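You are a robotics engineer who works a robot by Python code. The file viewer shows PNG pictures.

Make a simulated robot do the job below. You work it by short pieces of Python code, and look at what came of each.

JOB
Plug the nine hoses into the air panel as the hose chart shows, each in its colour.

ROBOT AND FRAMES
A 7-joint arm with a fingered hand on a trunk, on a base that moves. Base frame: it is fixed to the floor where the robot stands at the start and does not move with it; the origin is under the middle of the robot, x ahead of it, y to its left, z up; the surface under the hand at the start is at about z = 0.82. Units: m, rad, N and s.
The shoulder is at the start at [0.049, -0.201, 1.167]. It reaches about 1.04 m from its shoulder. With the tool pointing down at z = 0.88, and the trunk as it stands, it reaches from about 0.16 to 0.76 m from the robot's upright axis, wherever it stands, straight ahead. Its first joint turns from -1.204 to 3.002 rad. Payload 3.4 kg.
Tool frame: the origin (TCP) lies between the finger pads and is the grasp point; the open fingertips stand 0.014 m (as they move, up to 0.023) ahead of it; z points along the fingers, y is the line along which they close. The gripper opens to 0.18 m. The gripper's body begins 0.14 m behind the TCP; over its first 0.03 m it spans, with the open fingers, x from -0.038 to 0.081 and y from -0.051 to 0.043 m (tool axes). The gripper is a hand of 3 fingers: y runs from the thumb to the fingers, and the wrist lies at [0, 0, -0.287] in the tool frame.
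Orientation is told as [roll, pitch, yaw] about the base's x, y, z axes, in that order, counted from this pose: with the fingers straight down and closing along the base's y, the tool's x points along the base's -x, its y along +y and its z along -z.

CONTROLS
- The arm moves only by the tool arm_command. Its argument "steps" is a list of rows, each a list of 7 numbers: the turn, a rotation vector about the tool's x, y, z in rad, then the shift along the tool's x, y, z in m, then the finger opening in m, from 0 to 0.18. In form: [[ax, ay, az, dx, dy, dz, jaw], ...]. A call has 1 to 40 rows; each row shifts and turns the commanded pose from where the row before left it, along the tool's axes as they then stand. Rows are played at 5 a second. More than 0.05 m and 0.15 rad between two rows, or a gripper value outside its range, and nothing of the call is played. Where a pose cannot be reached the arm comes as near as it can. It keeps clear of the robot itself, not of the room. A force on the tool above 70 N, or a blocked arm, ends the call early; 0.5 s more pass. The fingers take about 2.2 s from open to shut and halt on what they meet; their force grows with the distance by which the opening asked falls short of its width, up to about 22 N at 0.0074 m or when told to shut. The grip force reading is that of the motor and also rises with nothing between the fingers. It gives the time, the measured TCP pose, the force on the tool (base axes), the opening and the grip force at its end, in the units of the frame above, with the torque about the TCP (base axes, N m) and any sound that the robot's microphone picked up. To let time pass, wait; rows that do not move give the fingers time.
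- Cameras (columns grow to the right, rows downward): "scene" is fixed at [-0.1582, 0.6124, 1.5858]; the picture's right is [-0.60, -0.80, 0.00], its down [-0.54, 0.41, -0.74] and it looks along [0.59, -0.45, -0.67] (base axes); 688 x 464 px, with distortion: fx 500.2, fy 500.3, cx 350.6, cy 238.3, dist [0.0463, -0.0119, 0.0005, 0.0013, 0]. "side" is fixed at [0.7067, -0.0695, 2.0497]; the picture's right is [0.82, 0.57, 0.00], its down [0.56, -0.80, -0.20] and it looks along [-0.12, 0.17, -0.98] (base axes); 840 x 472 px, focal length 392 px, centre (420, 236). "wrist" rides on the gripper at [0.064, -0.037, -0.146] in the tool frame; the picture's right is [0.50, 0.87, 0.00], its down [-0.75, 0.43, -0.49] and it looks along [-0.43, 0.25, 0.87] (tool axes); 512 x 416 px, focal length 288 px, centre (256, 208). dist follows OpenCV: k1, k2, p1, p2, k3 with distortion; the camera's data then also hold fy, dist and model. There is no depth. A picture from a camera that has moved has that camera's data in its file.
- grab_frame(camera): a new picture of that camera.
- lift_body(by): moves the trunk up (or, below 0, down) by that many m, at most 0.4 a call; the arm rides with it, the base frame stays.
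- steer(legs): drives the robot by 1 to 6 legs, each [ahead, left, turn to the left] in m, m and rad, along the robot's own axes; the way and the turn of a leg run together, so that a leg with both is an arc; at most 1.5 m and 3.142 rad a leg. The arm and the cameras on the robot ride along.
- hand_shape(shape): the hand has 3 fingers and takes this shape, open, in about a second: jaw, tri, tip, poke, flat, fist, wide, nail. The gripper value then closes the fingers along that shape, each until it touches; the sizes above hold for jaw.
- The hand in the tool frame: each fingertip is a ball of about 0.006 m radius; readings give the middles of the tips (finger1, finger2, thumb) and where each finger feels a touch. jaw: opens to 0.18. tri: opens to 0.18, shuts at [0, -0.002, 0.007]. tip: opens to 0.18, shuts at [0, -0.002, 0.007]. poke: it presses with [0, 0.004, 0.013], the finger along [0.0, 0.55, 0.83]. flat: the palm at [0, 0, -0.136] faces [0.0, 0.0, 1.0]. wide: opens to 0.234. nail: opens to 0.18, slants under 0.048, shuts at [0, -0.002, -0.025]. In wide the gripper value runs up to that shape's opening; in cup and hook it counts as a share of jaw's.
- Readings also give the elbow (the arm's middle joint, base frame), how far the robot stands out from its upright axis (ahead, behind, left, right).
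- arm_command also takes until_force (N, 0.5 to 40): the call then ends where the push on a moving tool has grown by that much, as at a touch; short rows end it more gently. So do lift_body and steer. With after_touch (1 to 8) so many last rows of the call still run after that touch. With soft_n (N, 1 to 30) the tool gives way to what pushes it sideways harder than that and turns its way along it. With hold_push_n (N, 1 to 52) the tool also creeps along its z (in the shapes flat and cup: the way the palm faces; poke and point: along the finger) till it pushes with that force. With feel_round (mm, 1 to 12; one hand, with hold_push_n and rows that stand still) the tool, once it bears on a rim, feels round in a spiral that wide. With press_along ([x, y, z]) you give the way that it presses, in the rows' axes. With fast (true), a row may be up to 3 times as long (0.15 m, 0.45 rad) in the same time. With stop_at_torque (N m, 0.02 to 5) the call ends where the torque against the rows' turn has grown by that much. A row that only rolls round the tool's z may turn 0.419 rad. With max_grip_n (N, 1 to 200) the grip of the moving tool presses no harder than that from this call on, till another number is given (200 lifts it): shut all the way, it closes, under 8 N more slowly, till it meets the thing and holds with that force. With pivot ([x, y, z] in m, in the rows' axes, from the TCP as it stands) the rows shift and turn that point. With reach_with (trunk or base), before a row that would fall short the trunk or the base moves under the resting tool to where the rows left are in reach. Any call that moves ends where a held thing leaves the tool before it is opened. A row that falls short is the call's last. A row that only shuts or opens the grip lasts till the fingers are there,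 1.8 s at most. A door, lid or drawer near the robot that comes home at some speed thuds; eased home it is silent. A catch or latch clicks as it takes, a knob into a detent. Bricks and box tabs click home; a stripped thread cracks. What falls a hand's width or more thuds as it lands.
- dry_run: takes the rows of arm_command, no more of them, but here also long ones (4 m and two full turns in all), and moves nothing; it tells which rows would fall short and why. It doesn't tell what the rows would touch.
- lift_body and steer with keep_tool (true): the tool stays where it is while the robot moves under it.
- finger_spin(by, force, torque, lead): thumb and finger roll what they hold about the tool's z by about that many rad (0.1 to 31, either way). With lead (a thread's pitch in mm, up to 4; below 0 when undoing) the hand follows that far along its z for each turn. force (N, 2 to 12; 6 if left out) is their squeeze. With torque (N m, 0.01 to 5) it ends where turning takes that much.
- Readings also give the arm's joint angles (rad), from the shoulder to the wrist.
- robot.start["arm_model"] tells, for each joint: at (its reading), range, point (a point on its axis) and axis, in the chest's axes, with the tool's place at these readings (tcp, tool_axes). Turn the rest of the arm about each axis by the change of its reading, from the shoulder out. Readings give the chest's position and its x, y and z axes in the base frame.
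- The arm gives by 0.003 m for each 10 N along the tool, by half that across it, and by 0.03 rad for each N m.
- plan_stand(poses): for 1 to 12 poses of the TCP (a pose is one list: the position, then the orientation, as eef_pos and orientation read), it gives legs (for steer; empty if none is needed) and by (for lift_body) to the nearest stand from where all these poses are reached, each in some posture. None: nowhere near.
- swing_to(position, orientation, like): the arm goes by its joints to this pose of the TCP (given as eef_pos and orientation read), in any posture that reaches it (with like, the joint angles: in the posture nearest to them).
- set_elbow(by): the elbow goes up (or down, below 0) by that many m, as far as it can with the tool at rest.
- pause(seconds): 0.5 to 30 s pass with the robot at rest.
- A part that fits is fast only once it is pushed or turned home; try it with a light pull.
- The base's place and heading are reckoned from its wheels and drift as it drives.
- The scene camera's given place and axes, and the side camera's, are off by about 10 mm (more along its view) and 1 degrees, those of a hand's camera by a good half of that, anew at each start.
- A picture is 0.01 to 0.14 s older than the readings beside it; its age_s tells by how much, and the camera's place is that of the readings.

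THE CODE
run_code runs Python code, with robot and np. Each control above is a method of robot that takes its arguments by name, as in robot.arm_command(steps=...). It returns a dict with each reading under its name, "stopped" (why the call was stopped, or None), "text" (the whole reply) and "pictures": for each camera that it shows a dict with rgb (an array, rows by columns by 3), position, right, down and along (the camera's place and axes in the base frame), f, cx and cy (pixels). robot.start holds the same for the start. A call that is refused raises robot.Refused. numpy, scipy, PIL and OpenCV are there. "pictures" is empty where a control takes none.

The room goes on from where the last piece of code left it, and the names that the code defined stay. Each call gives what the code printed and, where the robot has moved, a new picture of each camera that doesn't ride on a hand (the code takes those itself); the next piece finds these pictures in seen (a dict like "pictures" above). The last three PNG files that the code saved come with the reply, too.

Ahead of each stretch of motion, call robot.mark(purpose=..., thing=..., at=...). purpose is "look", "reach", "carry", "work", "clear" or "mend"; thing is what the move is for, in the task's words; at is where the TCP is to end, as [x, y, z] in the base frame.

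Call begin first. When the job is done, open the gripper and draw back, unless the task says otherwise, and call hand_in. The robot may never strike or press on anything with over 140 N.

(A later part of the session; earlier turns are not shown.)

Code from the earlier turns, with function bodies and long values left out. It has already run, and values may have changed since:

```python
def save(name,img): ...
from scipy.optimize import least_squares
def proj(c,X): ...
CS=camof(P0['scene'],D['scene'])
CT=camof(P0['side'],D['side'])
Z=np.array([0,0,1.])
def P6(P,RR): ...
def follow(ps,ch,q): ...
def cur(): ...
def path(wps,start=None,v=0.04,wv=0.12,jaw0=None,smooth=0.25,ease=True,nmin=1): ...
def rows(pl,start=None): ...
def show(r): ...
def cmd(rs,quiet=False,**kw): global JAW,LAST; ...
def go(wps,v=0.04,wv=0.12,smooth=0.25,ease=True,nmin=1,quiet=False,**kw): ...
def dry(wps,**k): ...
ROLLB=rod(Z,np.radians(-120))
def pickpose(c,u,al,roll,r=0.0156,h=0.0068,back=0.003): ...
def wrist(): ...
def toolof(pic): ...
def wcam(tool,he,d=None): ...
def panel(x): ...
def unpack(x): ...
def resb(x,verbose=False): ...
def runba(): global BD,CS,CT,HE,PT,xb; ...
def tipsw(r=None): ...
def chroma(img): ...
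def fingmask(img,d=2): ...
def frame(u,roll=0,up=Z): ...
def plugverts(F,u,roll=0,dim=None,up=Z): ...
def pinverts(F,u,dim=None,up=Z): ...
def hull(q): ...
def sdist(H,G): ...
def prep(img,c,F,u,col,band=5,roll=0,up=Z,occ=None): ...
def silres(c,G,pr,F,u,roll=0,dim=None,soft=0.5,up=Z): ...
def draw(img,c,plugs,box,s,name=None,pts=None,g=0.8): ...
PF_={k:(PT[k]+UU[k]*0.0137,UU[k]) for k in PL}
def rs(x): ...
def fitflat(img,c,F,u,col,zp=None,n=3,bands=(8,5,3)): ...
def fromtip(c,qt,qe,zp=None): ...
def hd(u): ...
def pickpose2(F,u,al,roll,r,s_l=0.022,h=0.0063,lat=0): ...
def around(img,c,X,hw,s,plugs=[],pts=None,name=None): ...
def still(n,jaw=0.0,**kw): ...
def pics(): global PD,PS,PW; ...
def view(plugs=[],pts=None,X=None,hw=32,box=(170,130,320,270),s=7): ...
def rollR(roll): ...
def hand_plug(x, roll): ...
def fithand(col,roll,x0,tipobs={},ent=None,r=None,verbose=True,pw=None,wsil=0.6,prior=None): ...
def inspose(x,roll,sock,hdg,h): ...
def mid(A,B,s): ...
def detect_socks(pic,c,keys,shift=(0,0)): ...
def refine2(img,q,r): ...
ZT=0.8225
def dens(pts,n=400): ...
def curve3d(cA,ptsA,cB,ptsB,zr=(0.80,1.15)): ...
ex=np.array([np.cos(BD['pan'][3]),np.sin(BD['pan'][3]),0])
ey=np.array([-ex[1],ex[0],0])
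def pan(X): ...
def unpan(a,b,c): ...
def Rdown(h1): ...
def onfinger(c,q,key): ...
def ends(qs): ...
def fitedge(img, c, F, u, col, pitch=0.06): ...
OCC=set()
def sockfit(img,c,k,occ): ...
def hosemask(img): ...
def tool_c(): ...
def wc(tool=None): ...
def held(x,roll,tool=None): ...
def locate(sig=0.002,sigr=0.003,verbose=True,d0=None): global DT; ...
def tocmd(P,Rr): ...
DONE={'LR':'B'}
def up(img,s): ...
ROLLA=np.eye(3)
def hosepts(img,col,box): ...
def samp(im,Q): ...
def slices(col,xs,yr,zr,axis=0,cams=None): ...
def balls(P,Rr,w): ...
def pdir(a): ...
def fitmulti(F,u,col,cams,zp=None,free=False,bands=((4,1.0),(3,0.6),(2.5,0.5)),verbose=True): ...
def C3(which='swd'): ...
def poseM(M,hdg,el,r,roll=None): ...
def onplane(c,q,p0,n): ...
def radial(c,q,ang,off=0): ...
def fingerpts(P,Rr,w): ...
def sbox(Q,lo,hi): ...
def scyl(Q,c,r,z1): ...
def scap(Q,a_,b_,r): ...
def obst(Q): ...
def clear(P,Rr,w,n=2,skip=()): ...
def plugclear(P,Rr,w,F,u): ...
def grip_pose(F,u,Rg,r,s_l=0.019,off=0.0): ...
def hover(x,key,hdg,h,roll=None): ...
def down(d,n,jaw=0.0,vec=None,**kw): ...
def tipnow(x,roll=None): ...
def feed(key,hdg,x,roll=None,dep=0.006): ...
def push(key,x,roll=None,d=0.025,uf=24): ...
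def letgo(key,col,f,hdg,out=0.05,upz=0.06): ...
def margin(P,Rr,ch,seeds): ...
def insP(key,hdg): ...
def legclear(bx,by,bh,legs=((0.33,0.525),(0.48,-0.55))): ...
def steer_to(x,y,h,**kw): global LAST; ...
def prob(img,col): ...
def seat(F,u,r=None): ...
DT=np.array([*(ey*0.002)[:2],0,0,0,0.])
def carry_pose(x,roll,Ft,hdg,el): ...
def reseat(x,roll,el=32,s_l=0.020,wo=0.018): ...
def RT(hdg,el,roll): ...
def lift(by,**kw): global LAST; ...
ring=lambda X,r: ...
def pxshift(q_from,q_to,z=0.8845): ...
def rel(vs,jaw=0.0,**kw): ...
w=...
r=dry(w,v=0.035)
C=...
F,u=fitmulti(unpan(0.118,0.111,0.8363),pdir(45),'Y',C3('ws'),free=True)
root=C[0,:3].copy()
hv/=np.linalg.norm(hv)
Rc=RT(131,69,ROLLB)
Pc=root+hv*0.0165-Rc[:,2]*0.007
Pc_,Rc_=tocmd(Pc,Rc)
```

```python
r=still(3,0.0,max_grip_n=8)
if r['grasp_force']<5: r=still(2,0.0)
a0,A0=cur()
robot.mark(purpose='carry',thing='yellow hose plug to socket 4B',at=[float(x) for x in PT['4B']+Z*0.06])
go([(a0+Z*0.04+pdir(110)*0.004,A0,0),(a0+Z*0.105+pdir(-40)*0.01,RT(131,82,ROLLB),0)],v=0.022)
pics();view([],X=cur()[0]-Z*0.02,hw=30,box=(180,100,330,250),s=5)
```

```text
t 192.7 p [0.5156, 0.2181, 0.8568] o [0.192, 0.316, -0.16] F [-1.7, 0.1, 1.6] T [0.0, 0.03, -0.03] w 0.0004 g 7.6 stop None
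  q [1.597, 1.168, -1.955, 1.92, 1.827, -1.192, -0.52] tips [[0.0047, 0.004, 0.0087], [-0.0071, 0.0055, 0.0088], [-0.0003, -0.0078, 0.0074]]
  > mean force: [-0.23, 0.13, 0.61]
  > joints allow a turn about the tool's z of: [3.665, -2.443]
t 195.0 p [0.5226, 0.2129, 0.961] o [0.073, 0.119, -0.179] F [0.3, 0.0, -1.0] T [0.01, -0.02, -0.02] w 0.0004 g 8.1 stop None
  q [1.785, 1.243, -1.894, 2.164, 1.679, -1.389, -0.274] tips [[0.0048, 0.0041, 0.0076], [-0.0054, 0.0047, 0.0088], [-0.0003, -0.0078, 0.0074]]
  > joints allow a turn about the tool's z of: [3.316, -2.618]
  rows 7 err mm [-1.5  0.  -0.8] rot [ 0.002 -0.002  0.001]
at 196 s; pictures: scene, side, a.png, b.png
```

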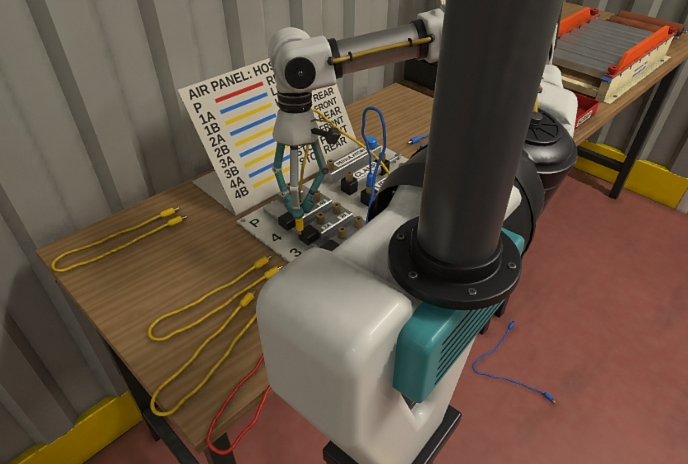

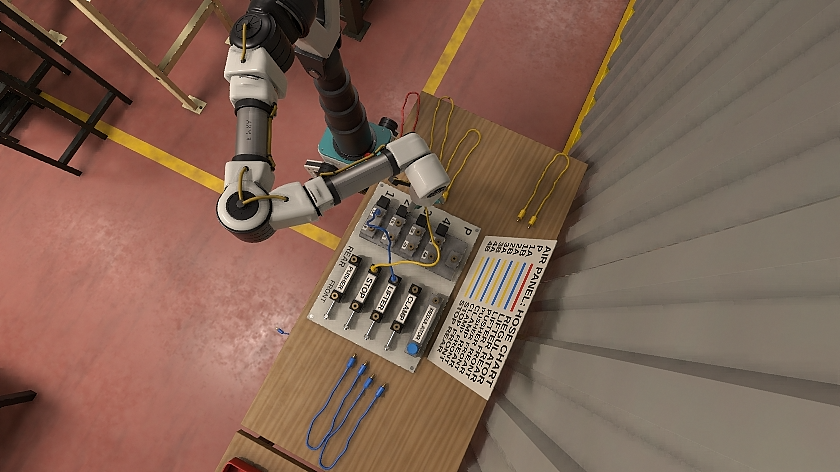

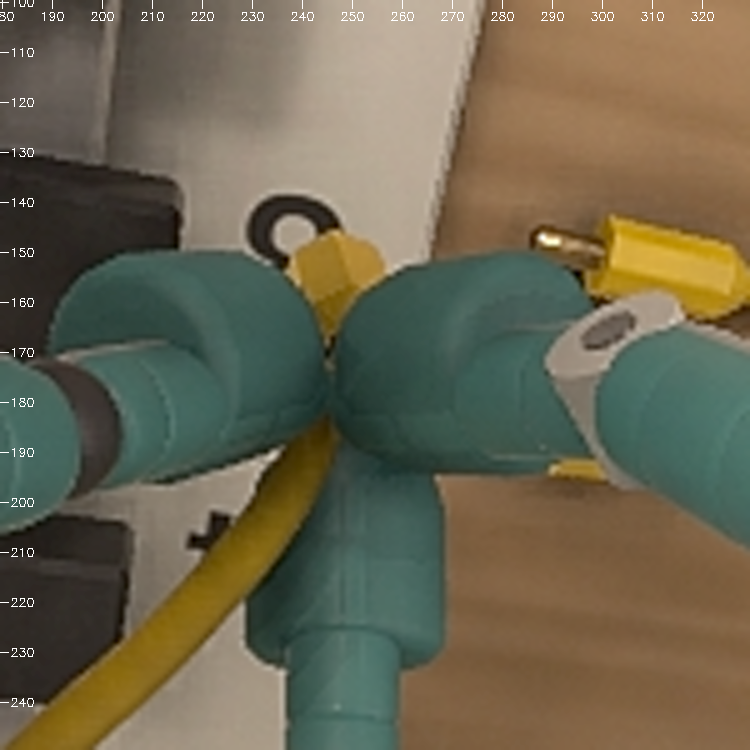

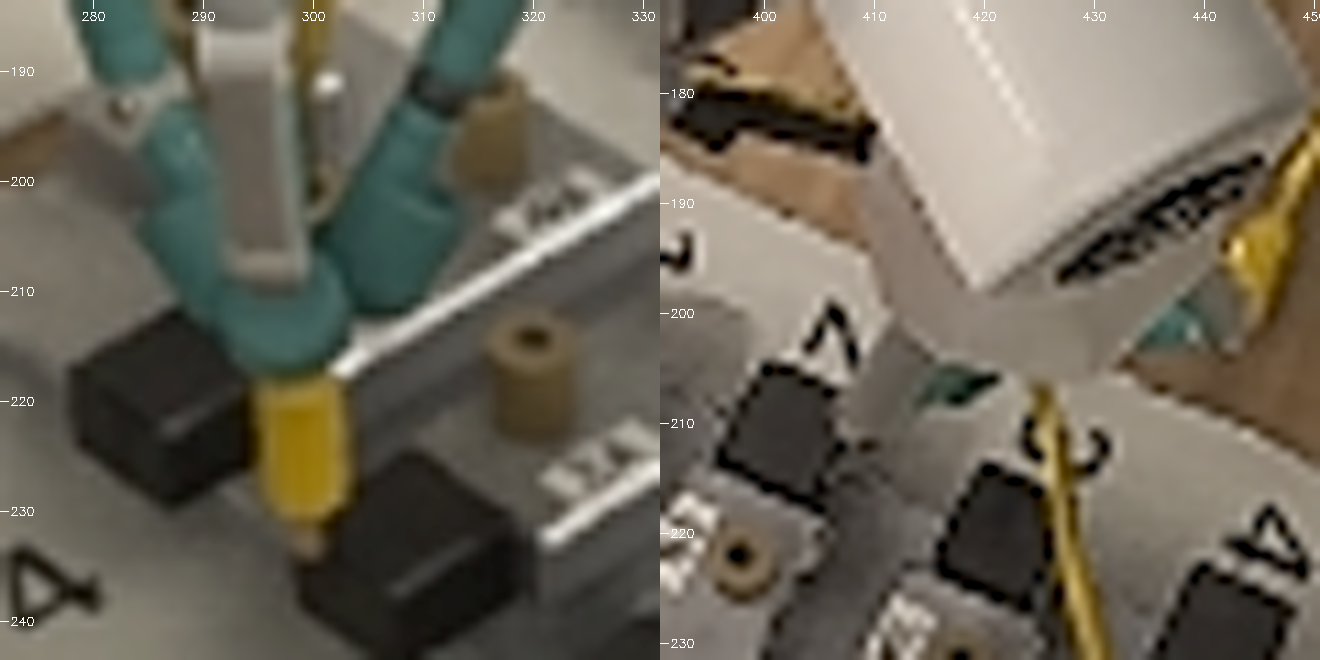

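```python
def fithang(col,root0,u0,cams,tipobs=[],verbose=True,sroot=0.004,su=0.3,bands=((6,1.2),(4,0.7),(3,0.5))):
    """plug by its root point and direction (near vertical)"""
    def mk(x):
        u=np.array([x[3],x[4],-1.]);u/=np.linalg.norm(u);return x[:3]+u*0.031,u
    x0=np.r_[root0,u0[0]/-u0[2],u0[1]/-u0[2],0];x=x0.copy();upv=np.array([1.,0,0])
    for b,soft in bands:
        dat=[(c,)+prep(im,c,*mk(x),col,band=b*(1 if k=='w' else 0.5),roll=x[5],up=upv,occ=fingmask(im,1))+(k,) for c,im,k in cams]
        def f(y):
            F,u=mk(y)
            return np.concatenate([silres(c,G,pr,F,u,y[5],soft=soft,up=upv)/0.5 for c,G,pr,k in dat]+[(proj(c,F+u*0.0135)-q)/s_ for c,q,s_ in tipobs]+[(y-x0)/np.r_[sroot*np.ones(3),su,su,0.3]])
        s=least_squares(f,x,loss='soft_l1',x_scale=[.001,.001,.001,.03,.03,.1]);x=s.x
    F,u=mk(x);a,A=tool_c()
    if verbose: print('root(tool)',(A.T@(x[:3]-a)*1000).round(1),'tilt',np.degrees(np.arccos(-u[2])).round(1),'toward',round(hd(u)-hd(ex)),'tip',pan(F+u*0.015).round(4),[(k,len(G),round(float(np.sqrt(np.mean(silres(c,G,pr,F,u,x[5],up=upv)**2))),2) if len(G) else None) for c,G,pr,k in dat])
    return (F,u,x[5],upv)
locate()
a,A=tool_c()
pg=fithang('Y',a+A@[0,0,0.016],-Z,C3('sw'),[(CS,np.array([299.6,233.3]),0.3)])
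view([pg],X=cur()[0]-Z*0.02,hw=30,box=(200,110,300,210),s=7)
```

```text
DT [ 2.2  3.4  0.4  0.  -1.2  6.9] {'2A': 0.1, '2B': 0.1, '3A': 0.1, '3B': 0.1, '4A': 0.2, 'P': 2.2}
root(tool) [-1.1  4.  22.9] tilt 2.5 toward -168 tip [0.1114 0.0806 0.8929] [('s', 84, 0.32), ('w', 162, 0.31)]
at 196 s; pictures: a.png, b.png
```

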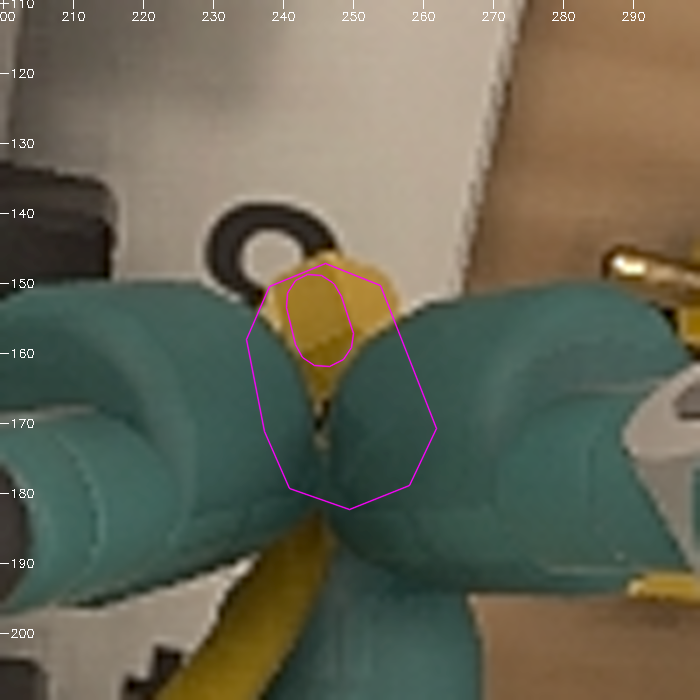

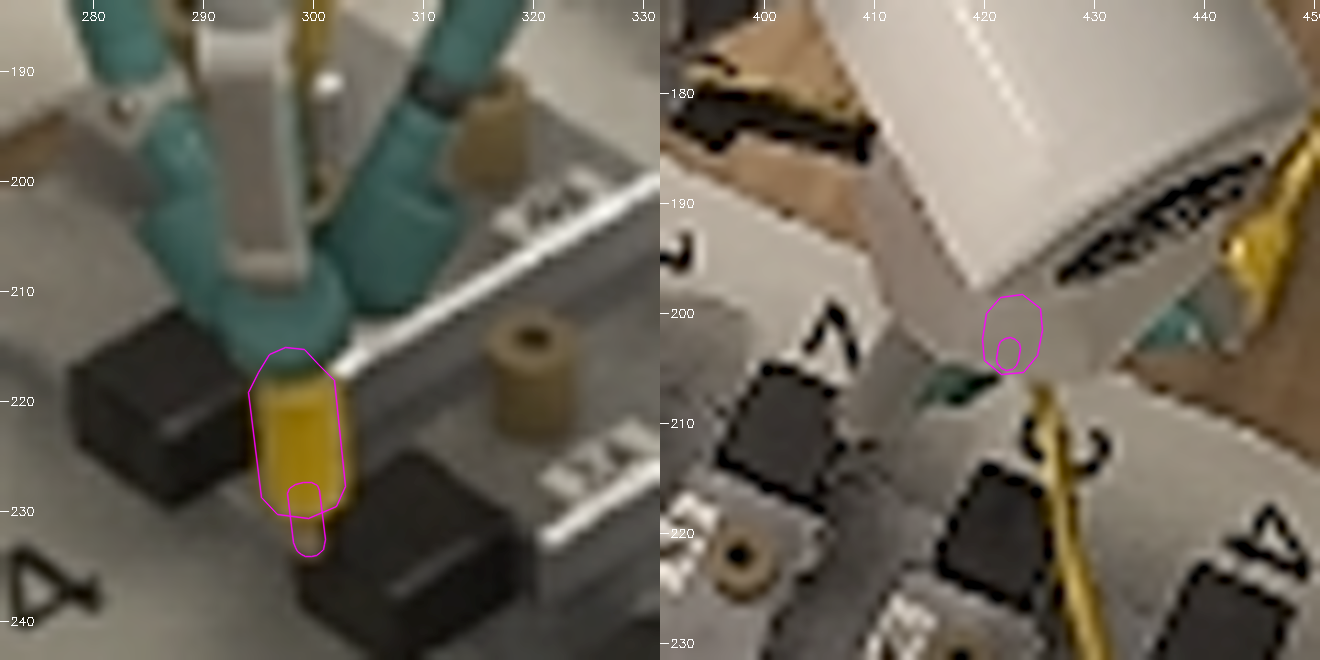

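```python
a,A=tool_c();tipT=A.T@(pg[0]+pg[1]*0.015-a);print(tipT)
Rn=RT(122,83,ROLLB)
Pn=PT['4B']+Z*0.010-Rn@tipT
Pn_,Rn_=tocmd(Pn,Rn)
w=[(cur()[0]*0.75+Pn_*0.25+Z*0.025,mid(cur()[1],Rn_,0.3),0),(Pn_+Z*0.015+ey*0.015,Rn_,0),(Pn_,Rn_,0)]
go(w,v=0.022)
pics();locate()
a,A=tool_c()
pg=fithang('Y',a+A@(tipT-[0,0,0.046]),-Z,C3('sw'))
view([pg],pts=[PT['4B']],X=PT['4B']+Z*0.02,hw=25,box=(200,100,300,210),s=7)
```

```text
[-0.0048 -0.0004  0.0685]
t 198.2 p [0.6323, 0.097, 0.9623] o [0.059, 0.104, -0.344] F [-0.9, -0.5, -0.8] T [0.05, 0.03, -0.01] w 0.0004 g 7.7 stop None
  q [1.747, 1.215, -1.869, 1.714, 1.721, -1.417, -0.529] tips [[0.0048, 0.0041, 0.0076], [-0.0054, 0.0047, 0.0088], [-0.0003, -0.0078, 0.0074]]
  > joints allow a turn about the tool's z of: [3.491, -2.443]
  rows 10 err mm [ 0.2 -1.  -0.3] rot [-0.003 -0.002  0.002]
DT [ 2.9  4.7  0.6  0.1 -0.1  5.4] {'3A': 0.1, '3B': 0.0, '4A': 0.1, 'CR': 0.1}
root(tool) [-0.7  3.  20.5] tilt 3.5 toward 134 tip [ 0.2042 -0.0481  0.8967] [('s', 78, 0.2), ('w', 165, 0.32)]
at 198 s; pictures: scene, side, a.png, b.png
```

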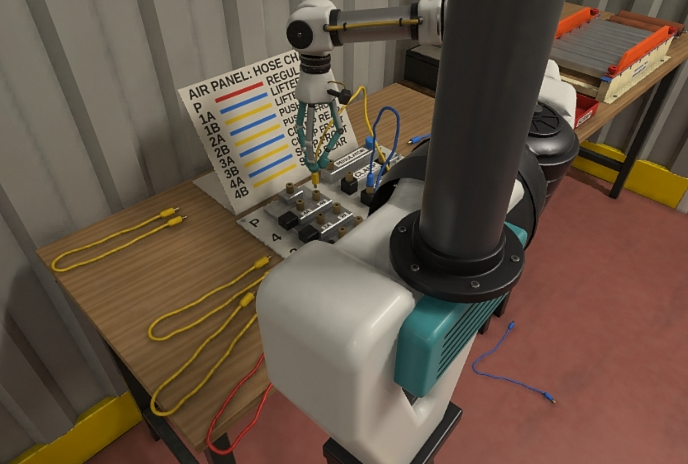

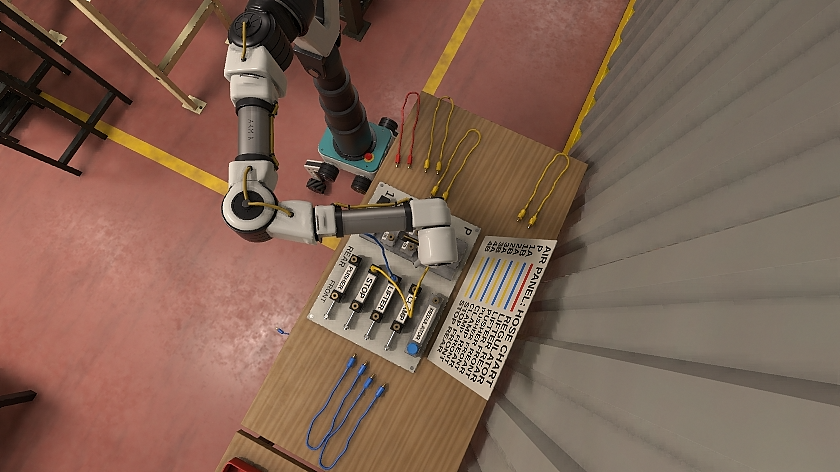

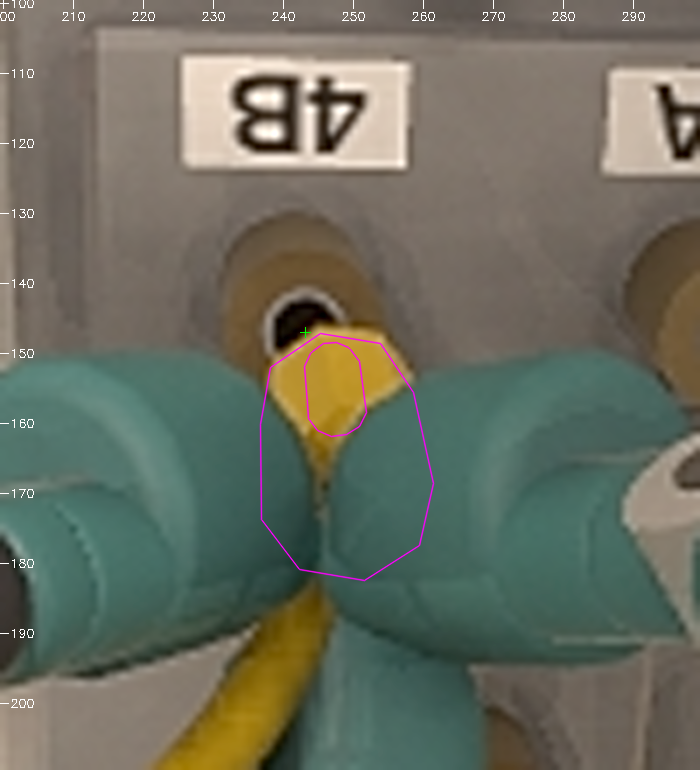

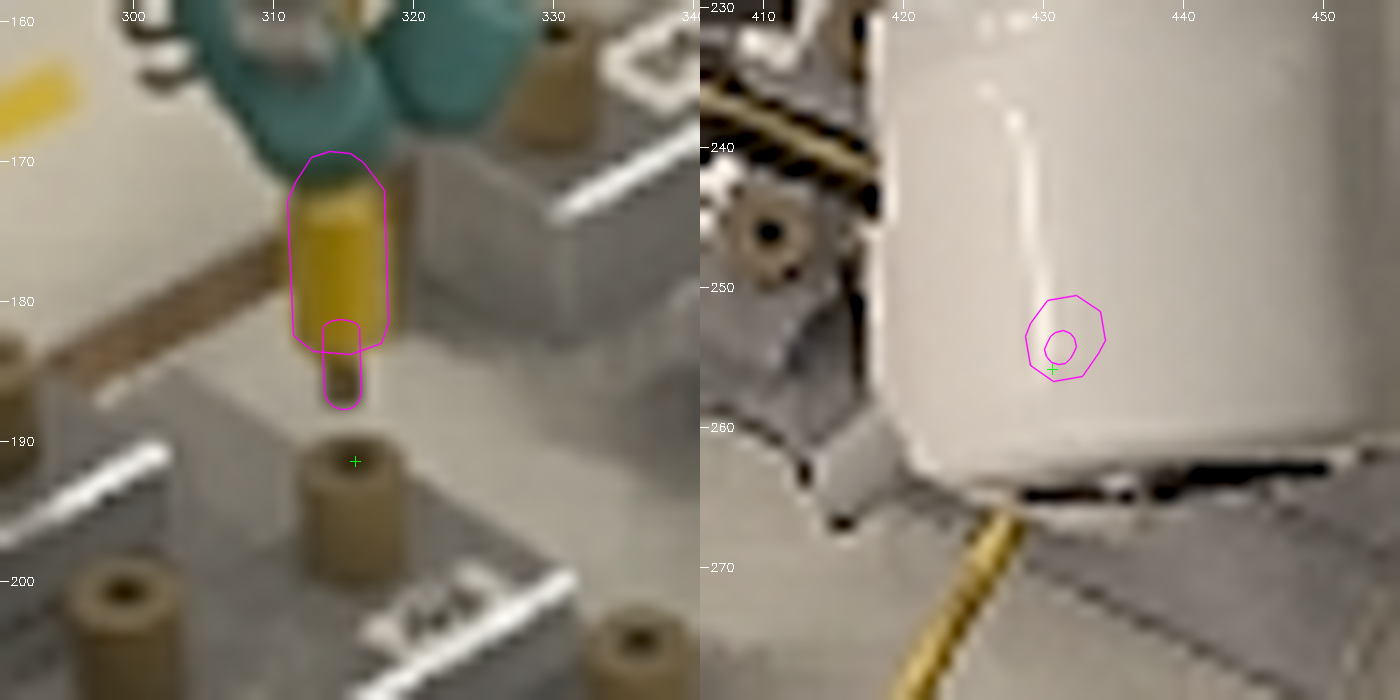

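```python
dv=PT['4B']-(pg[0]+pg[1]*0.015)+ex*0.0005;h_=-dv[2];dv[2]=0
robot.mark(purpose='work',thing='push the plug into socket 4B',at=[float(v) for v in PT['4B']+Z*0.02])
a0=cur()[0]
r=rel([dv*0.7-Z*0.003,dv*0.3-Z*0.004,-Z*(h_-0.007-0.001),-Z*0.003,-Z*0.003,-Z*0.002],until_force=5,quiet=True)
print((1000*(cur()[0]-a0)).round(1),r['contact_force'],r['stopped'],r['fingertips'])
pics();locate();a,A=tool_c()
pg=fithang('Y',a+A@np.array([-0.0007,0.003,0.0205]),-Z,C3('sw'))
view([pg],pts=[PT['4B']],X=PT['4B']+Z*0.02,hw=25,box=(200,100,300,210),s=7)
```

```text
[  0.5  -0.1 -18.1] [0.9, -0.1, 2.2] None [[0.0048, 0.0041, 0.0076], [-0.0054, 0.0047, 0.0088], [-0.0003, -0.0078, 0.0074]]
DT [ 2.7  3.9 -0.   1.1  0.5  4.8] {'3A': 0.1, '3B': 0.0, '4A': 0.1, 'P': 3.1, 'CR': 0.3, 'REG': 2.3}
root(tool) [ 2.1  4.9 21.8] tilt 2.6 toward -94 tip [ 0.2046 -0.05    0.877 ] [('s', 82, 0.29), ('w', 177, 0.39)]
at 200 s; pictures: scene, side, a.png, b.png
```

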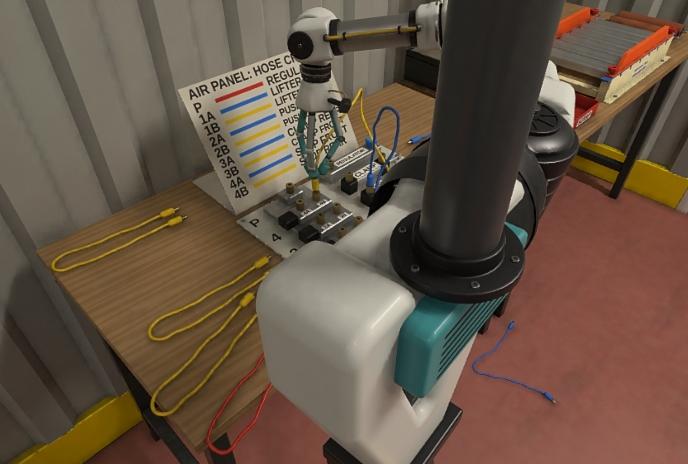

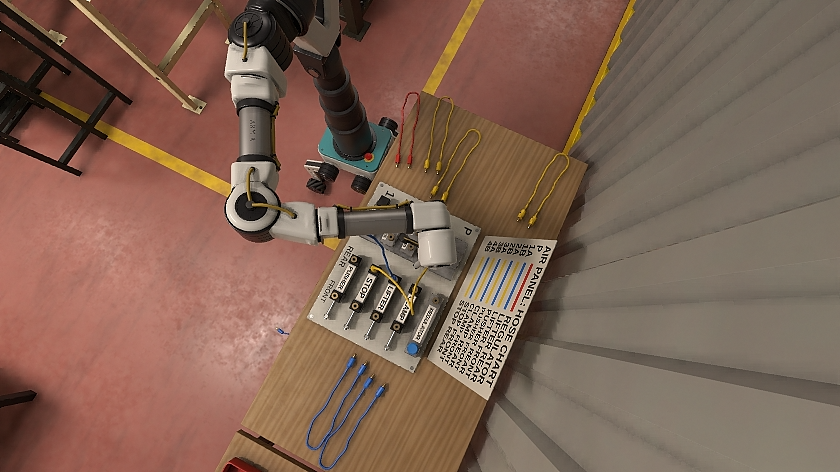

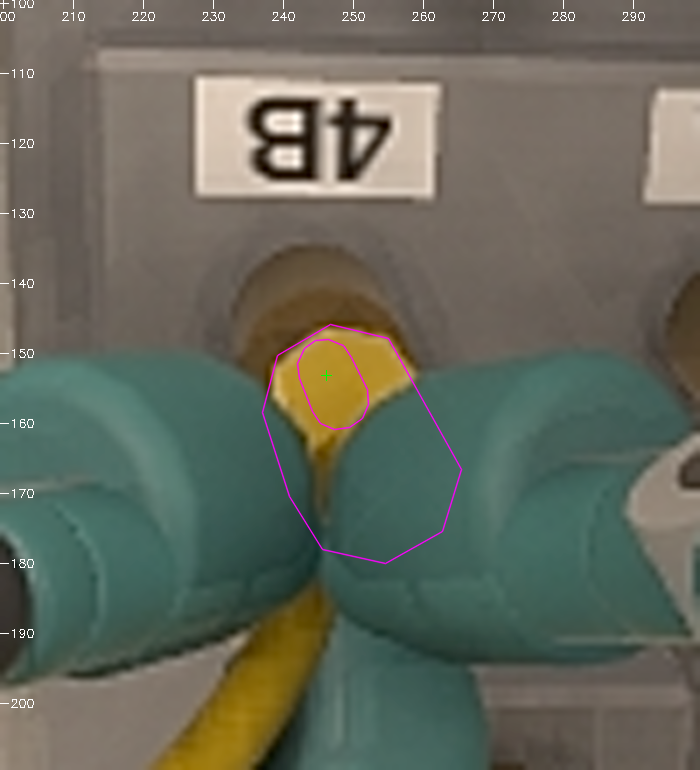

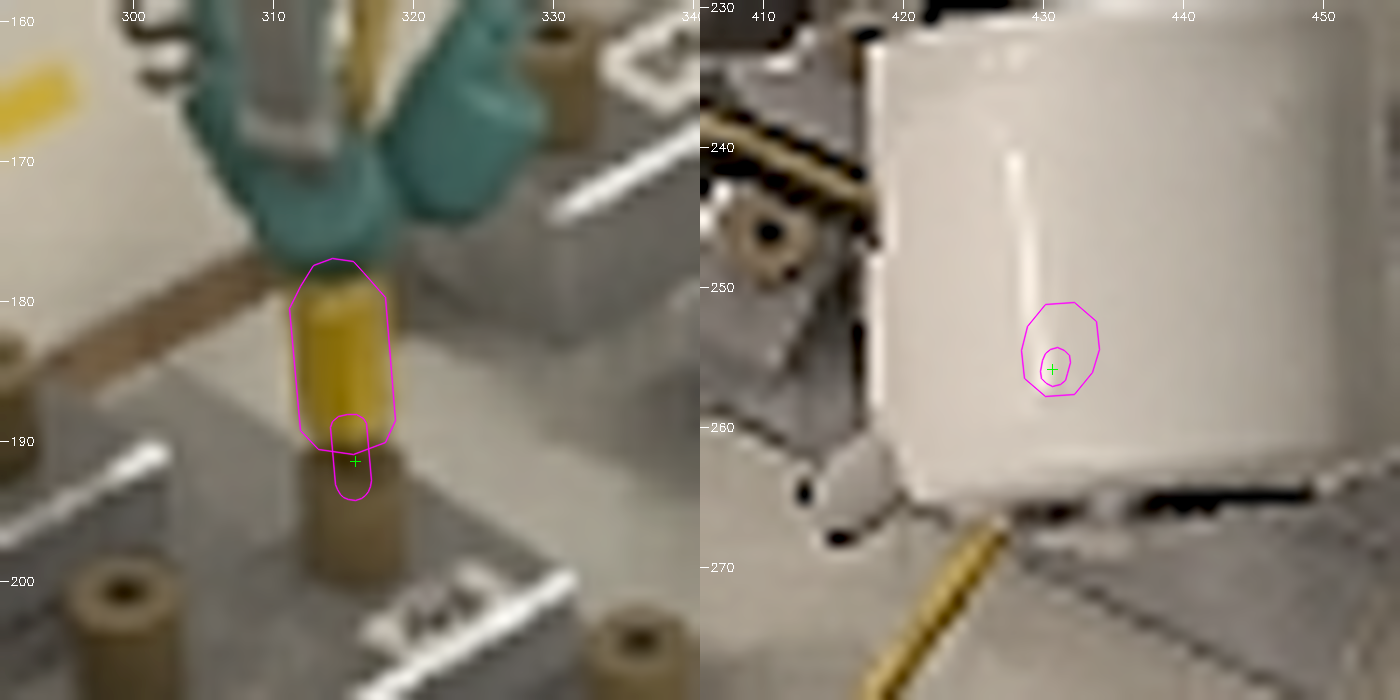

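```python
a0=cur()[0]
r=down(0.022,7,until_force=24,max_grip_n=13,quiet=True)
print((1000*(cur()[0]-a0)).round(1),r['contact_force'],r['stopped'],r['fingertips'],r['gripper_width'],r['grasp_force'],[l for l in r['text'].split('\n') if 'heard' in l or 'touch' in l])
pics();view([],pts=[PT['4B']],X=PT['4B']+Z*0.02,hw=25,box=(200,100,300,210),s=6)
```

```text
[  1.8  -1.5 -11.2] [0.7, -1.9, 21.2] None [[0.0048, 0.004, 0.0073], [-0.0052, 0.0049, 0.0081], [-0.0001, -0.0068, 0.0069]] 0.0004 13.1 ['touch: [[0.0048, 0.0017, 0.0142], -, -]']
at 202 s; pictures: scene, side, a.png, b.png
```

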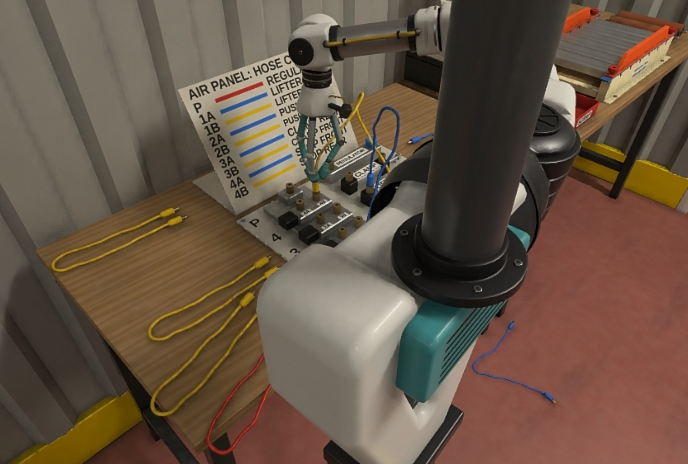

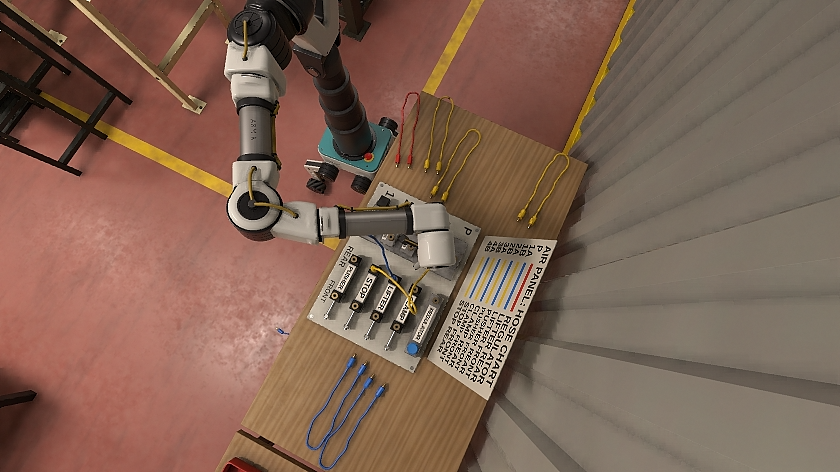

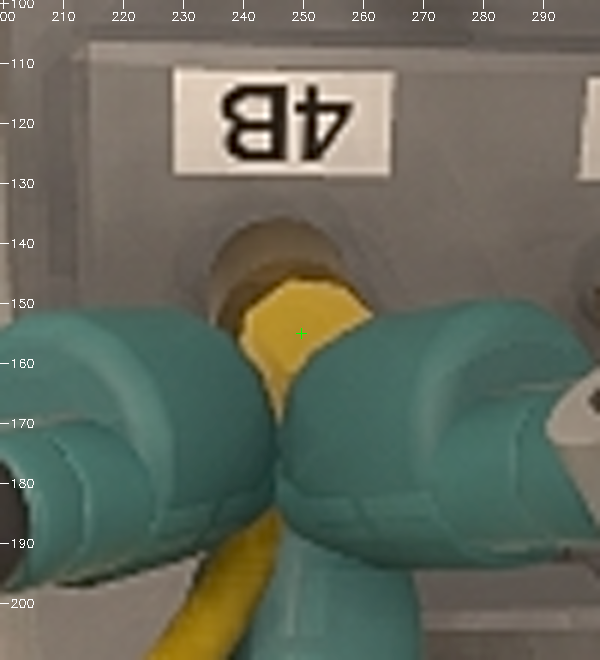

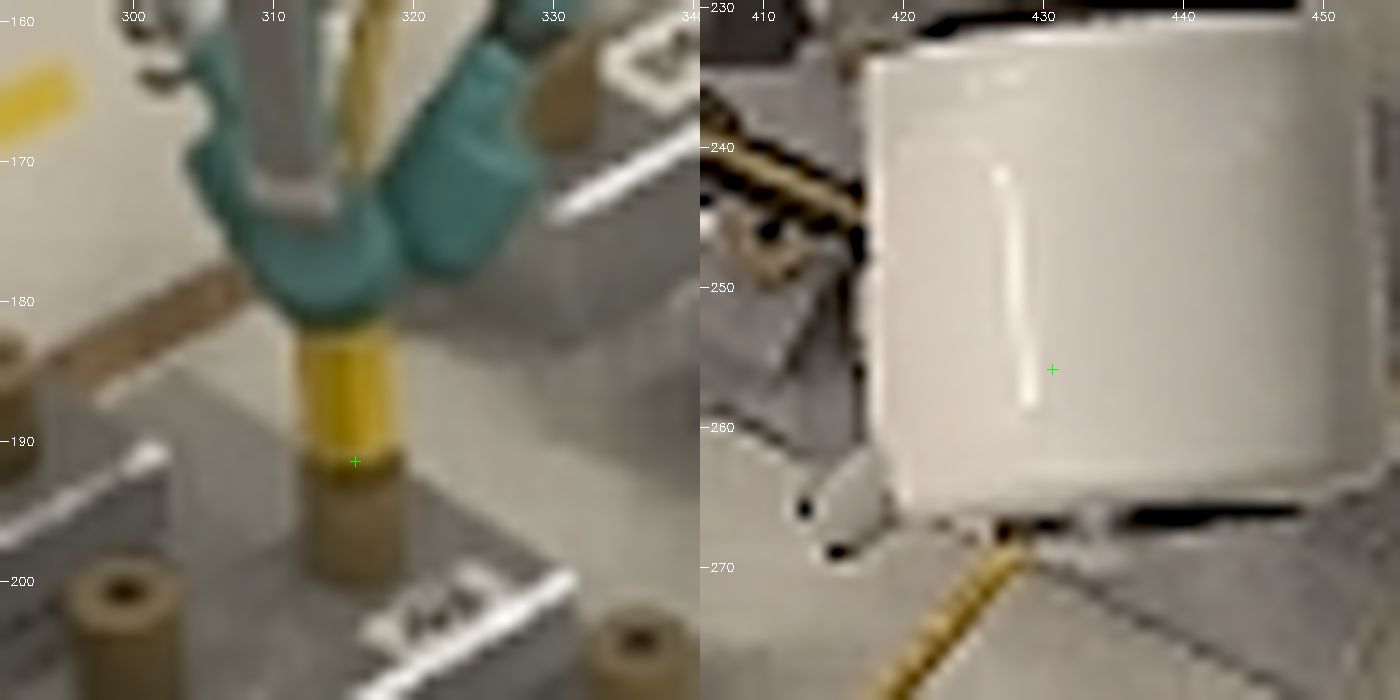

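```python
r=down(0.006,2,quiet=True)
print((1000*(cur()[0]-a0)).round(1),r['contact_force'],r['stopped'],r['fingertips'],[l for l in r['text'].split('\n') if 'heard' in l or 'touch' in l])
```

```text
[  2.3  -1.1 -17.7] [1.1, -2.1, 19.8] None [[0.0049, 0.0019, 0.0071], [-0.0052, 0.0049, 0.0081], [-0.0001, -0.0068, 0.0069]] ['touch: [[0.0057, 0.0009, 0.0125], -, -]', 'heard: snap']
at 203 s; pictures: scene, side
```

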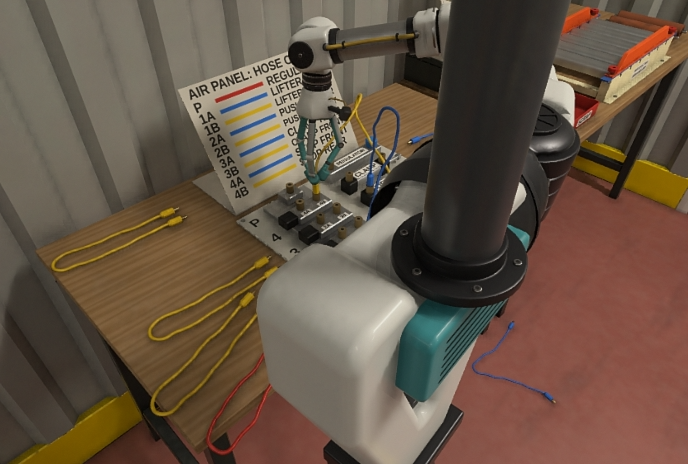

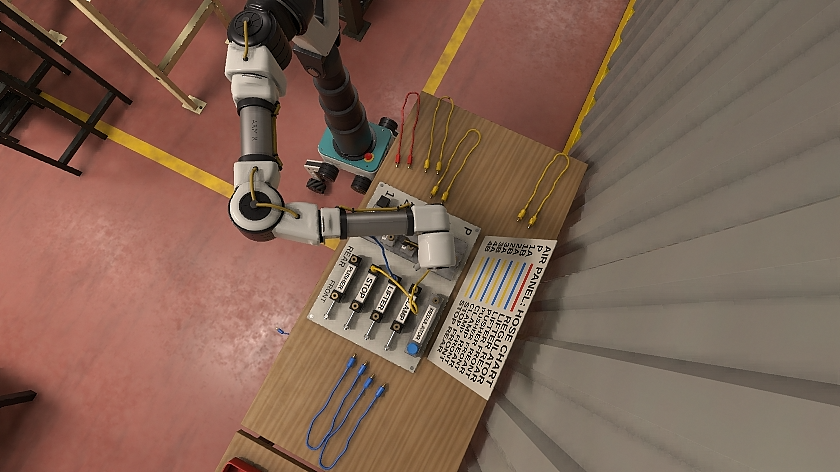

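```python
OCC.add('4B');DONE['4B']='Y'
a0,A0=cur()
robot.mark(purpose='clear',thing='plug in socket 4B',at=[float(v) for v in a0+Z*0.06+ey*0.12])
rel([Z*0.006,Z*0.005],jaw=0.0,quiet=True);still(1,0.03,quiet=True)
a0,A0=cur()
go([(a0+Z*0.012+pdir(122)*0.012,A0,0.03),(a0+Z*0.04+pdir(115)*0.07,A0,0.03),(a0+Z*0.05+pdir(105)*0.15,RT(122,92,ROLLB),0.03)],v=0.03)
pics()
save('a.png',np.hstack([draw(PS['rgb'],CS,[],(250,70,420,280),4),draw(PD['rgb'],CT,[],(330,190,470,330),6)]))
```

```text
t 209.4 p [0.5735, 0.2329, 0.9769] o [-0.019, -0.028, -0.345] F [0.1, -0.4, 0.5] T [0.02, 0.03, 0.02] w 0.031 g 0.0 stop None
  q [1.726, 1.114, -1.819, 2.121, 1.527, -1.457, 0.003] tips [[0.0189, 0.0109, 0.0073], [-0.0177, 0.0116, 0.0077], [-0.0002, -0.0226, 0.0073]]
  > joints allow a turn about the tool's z of: [2.967, -2.967]
  rows 8 err mm [-1.2 -0.7 -6.5] rot [-0.001  0.003 -0.003]
at 209 s; pictures: scene, side, a.png
```

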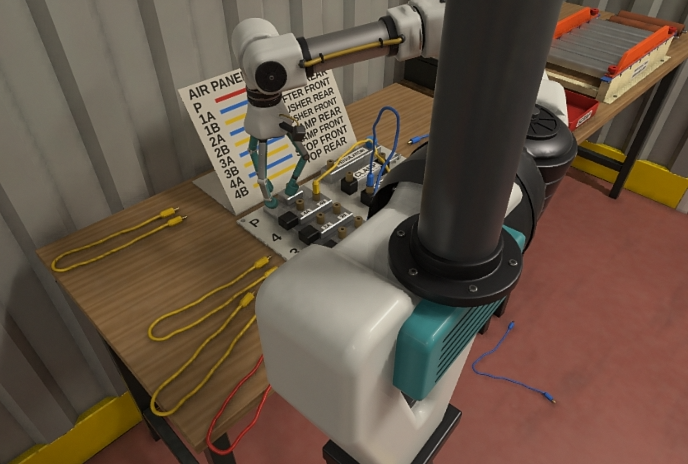

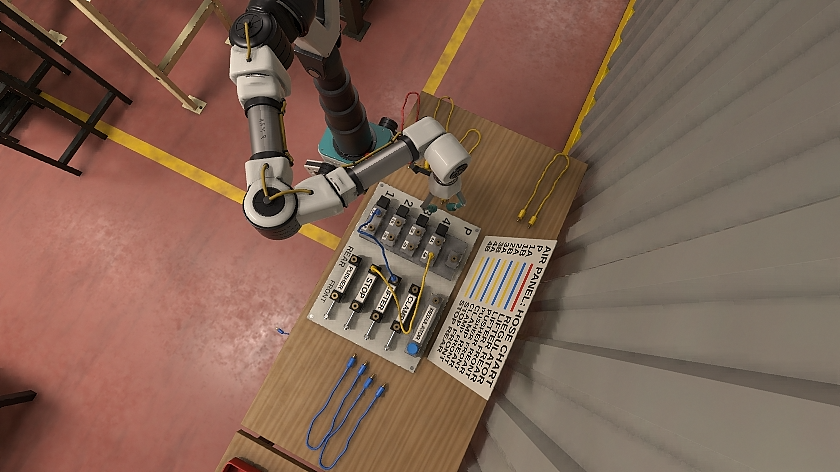

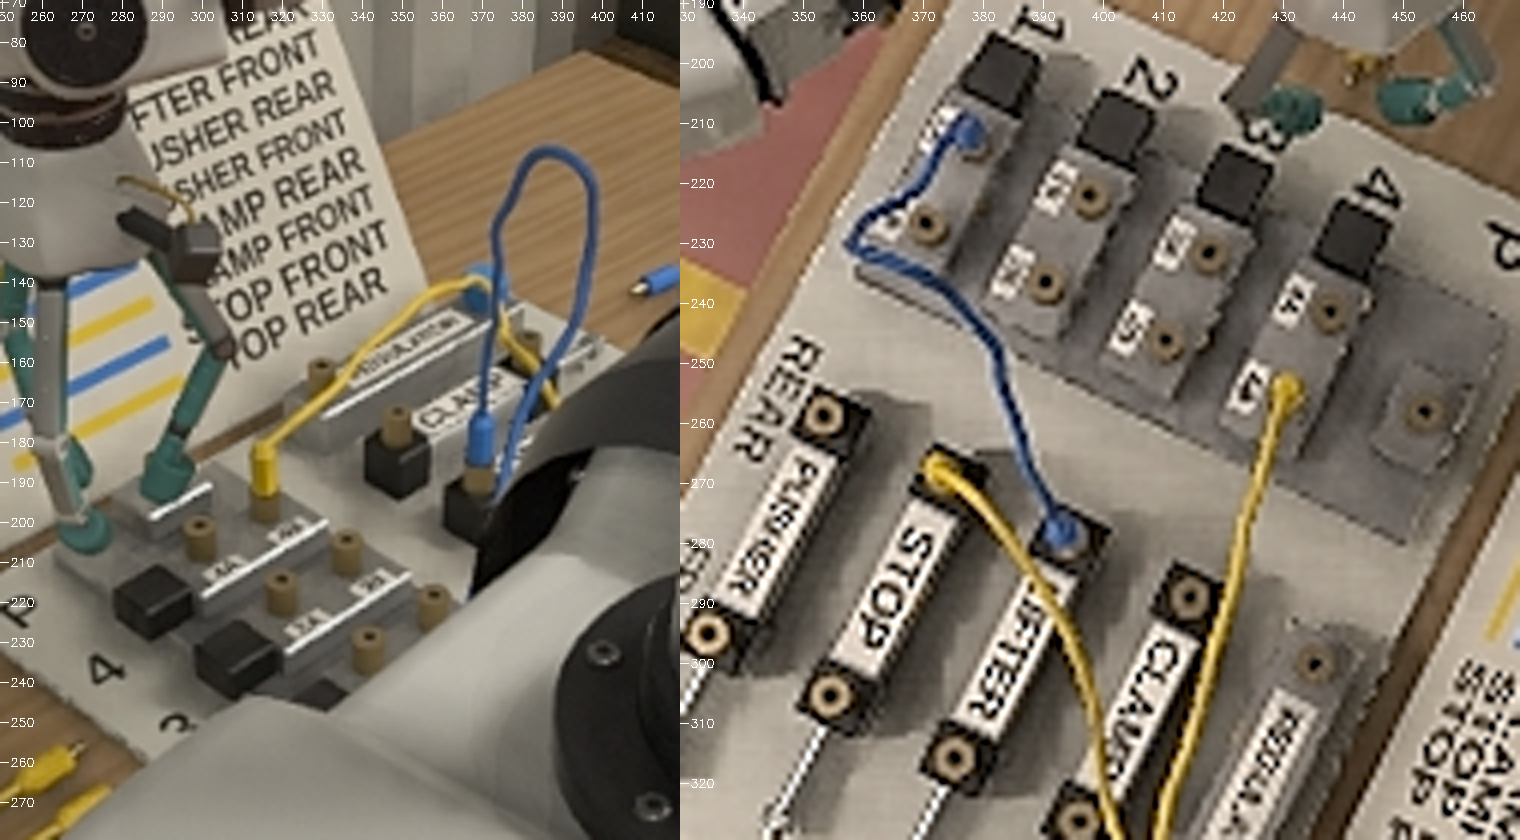

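```python
def heard(r): return [l for l in r['text'].split('\n') if 'heard' in l]
def approach(key,col,el,roll,via,dh=0,thing='',v=0.035):
    F,u=PF_[key];hh=hd(u)-hd(ex)+dh
    P1,R1=tocmd(*poseM(F-u*0.019+Z*0.006,hh,el,0.021,roll))
    robot.mark(purpose='reach',thing=thing,at=[float(x) for x in P1])
    w=via+[(P1+Z*0.04-u*0.012,R1,0.03),(P1,R1,0.03)]
    r=dry(w,v=v);assert 'every row' in r['text']
    r=go(w,v=v,quiet=True);print('err',(1000*(cur()[0]-P1)).round(1),r['contact_force'],r['joint angles'])
    pics();F,u=fitmulti(F,u,col,C3('w'),bands=((6,1.4),(4,1.0),(3,0.6),(2.5,0.5)));print('  moved',(1000*(pan(F)-pan(PF_[key][0]))).round(1))
    PF_[key]=(F,u);view([(F,u)],X=F,hw=30,box=(180,110,330,250),s=4);return F,u
def pinch(key,el,roll,dh=0):
    F,u=PF_[key];hh=hd(u)-hd(ex)+dh;M=F-u*0.0195
    P1,R1=tocmd(*poseM(M+Z*(0.0075+ZT-M[2]),hh,el,0.019,roll));P2,R2=tocmd(*poseM(M+Z*(0.0028+ZT-M[2]),hh,el,0.0158,roll))
    r=go([(P1,R1,0.026),(P2,R2,0.0212)],v=0.005,ease=False,smooth=0,max_grip_n=4,quiet=True);print('down F',r['contact_force']);seat(F-DT[:3],u)
    r=still(2,0.012,quiet=True);print('pinch',r['gripper_width'],r['grasp_force'],r['contact_force'],[l for l in r['text'].split('\n') if 'touch' in l]);seat(F-DT[:3],u)
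    a,A=tool_c();Ft=roll@(A.T@(F-a));return np.r_[Ft,np.radians(el),0,0]
DT=np.array([0.002,0.0035,0,0,0,0.005])
for k in ['Y2a','Y2b','Y1a','Y1b','Y4a','Y4b']:
    print(k,end=' ');PF_[k]=fitmulti(*PF_[k][:2],k[0],C3('s'))
F,u=approach('Y2b','Y',42,ROLLA,[(unpan(0.17,0.17,0.95),RT(-100,70,ROLLA),0.03)],thing='plug of the yellow hose for 3B - CLAMP FRONT')
```

```text
Y2a F [0.1266 0.1467 0.8302] hdg(panel) -79.5 pitch -0.0 rms [('s', 130, 0.42)]
Y2b F [0.1569 0.1412 0.8302] hdg(panel) -86.2 pitch 0.0 rms [('s', 128, 0.3)]
Y1a F [0.0818 0.2768 0.8302] hdg(panel) -171.2 pitch -0.0 rms [('s', 137, 0.45)]
Y1b F [0.0989 0.2262 0.8302] hdg(panel) -73.1 pitch 0.0 rms [('s', 138, 0.37)]
Y4a F [0.4022 0.1961 0.8302] hdg(panel) -101.1 pitch -0.0 rms [('s', 125, 0.38)]
Y4b F [0.4417 0.1929 0.8302] hdg(panel) -99.4 pitch -0.0 rms [('s', 122, 0.34)]
12 every row is in reach
fingertips at the last pose, as now bent (base frame): [[0.534, 0.3, 0.836], [0.57, 0.308, 0.836], [0.557, 0.283, 0.86]]
err [-1.8  1.2  1. ] [-0.2, 0.3, -0.1] [1.497, 0.34, -2.169, 1.789, 1.314, -1.827, -0.002]
F [0.1557 0.1436 0.8302] hdg(panel) -90.0 pitch 0.0 rms [('w', 956, 0.21)]
  moved [-1.2  2.4  0. ]
at 212 s; pictures: scene, side, a.png, b.png
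```

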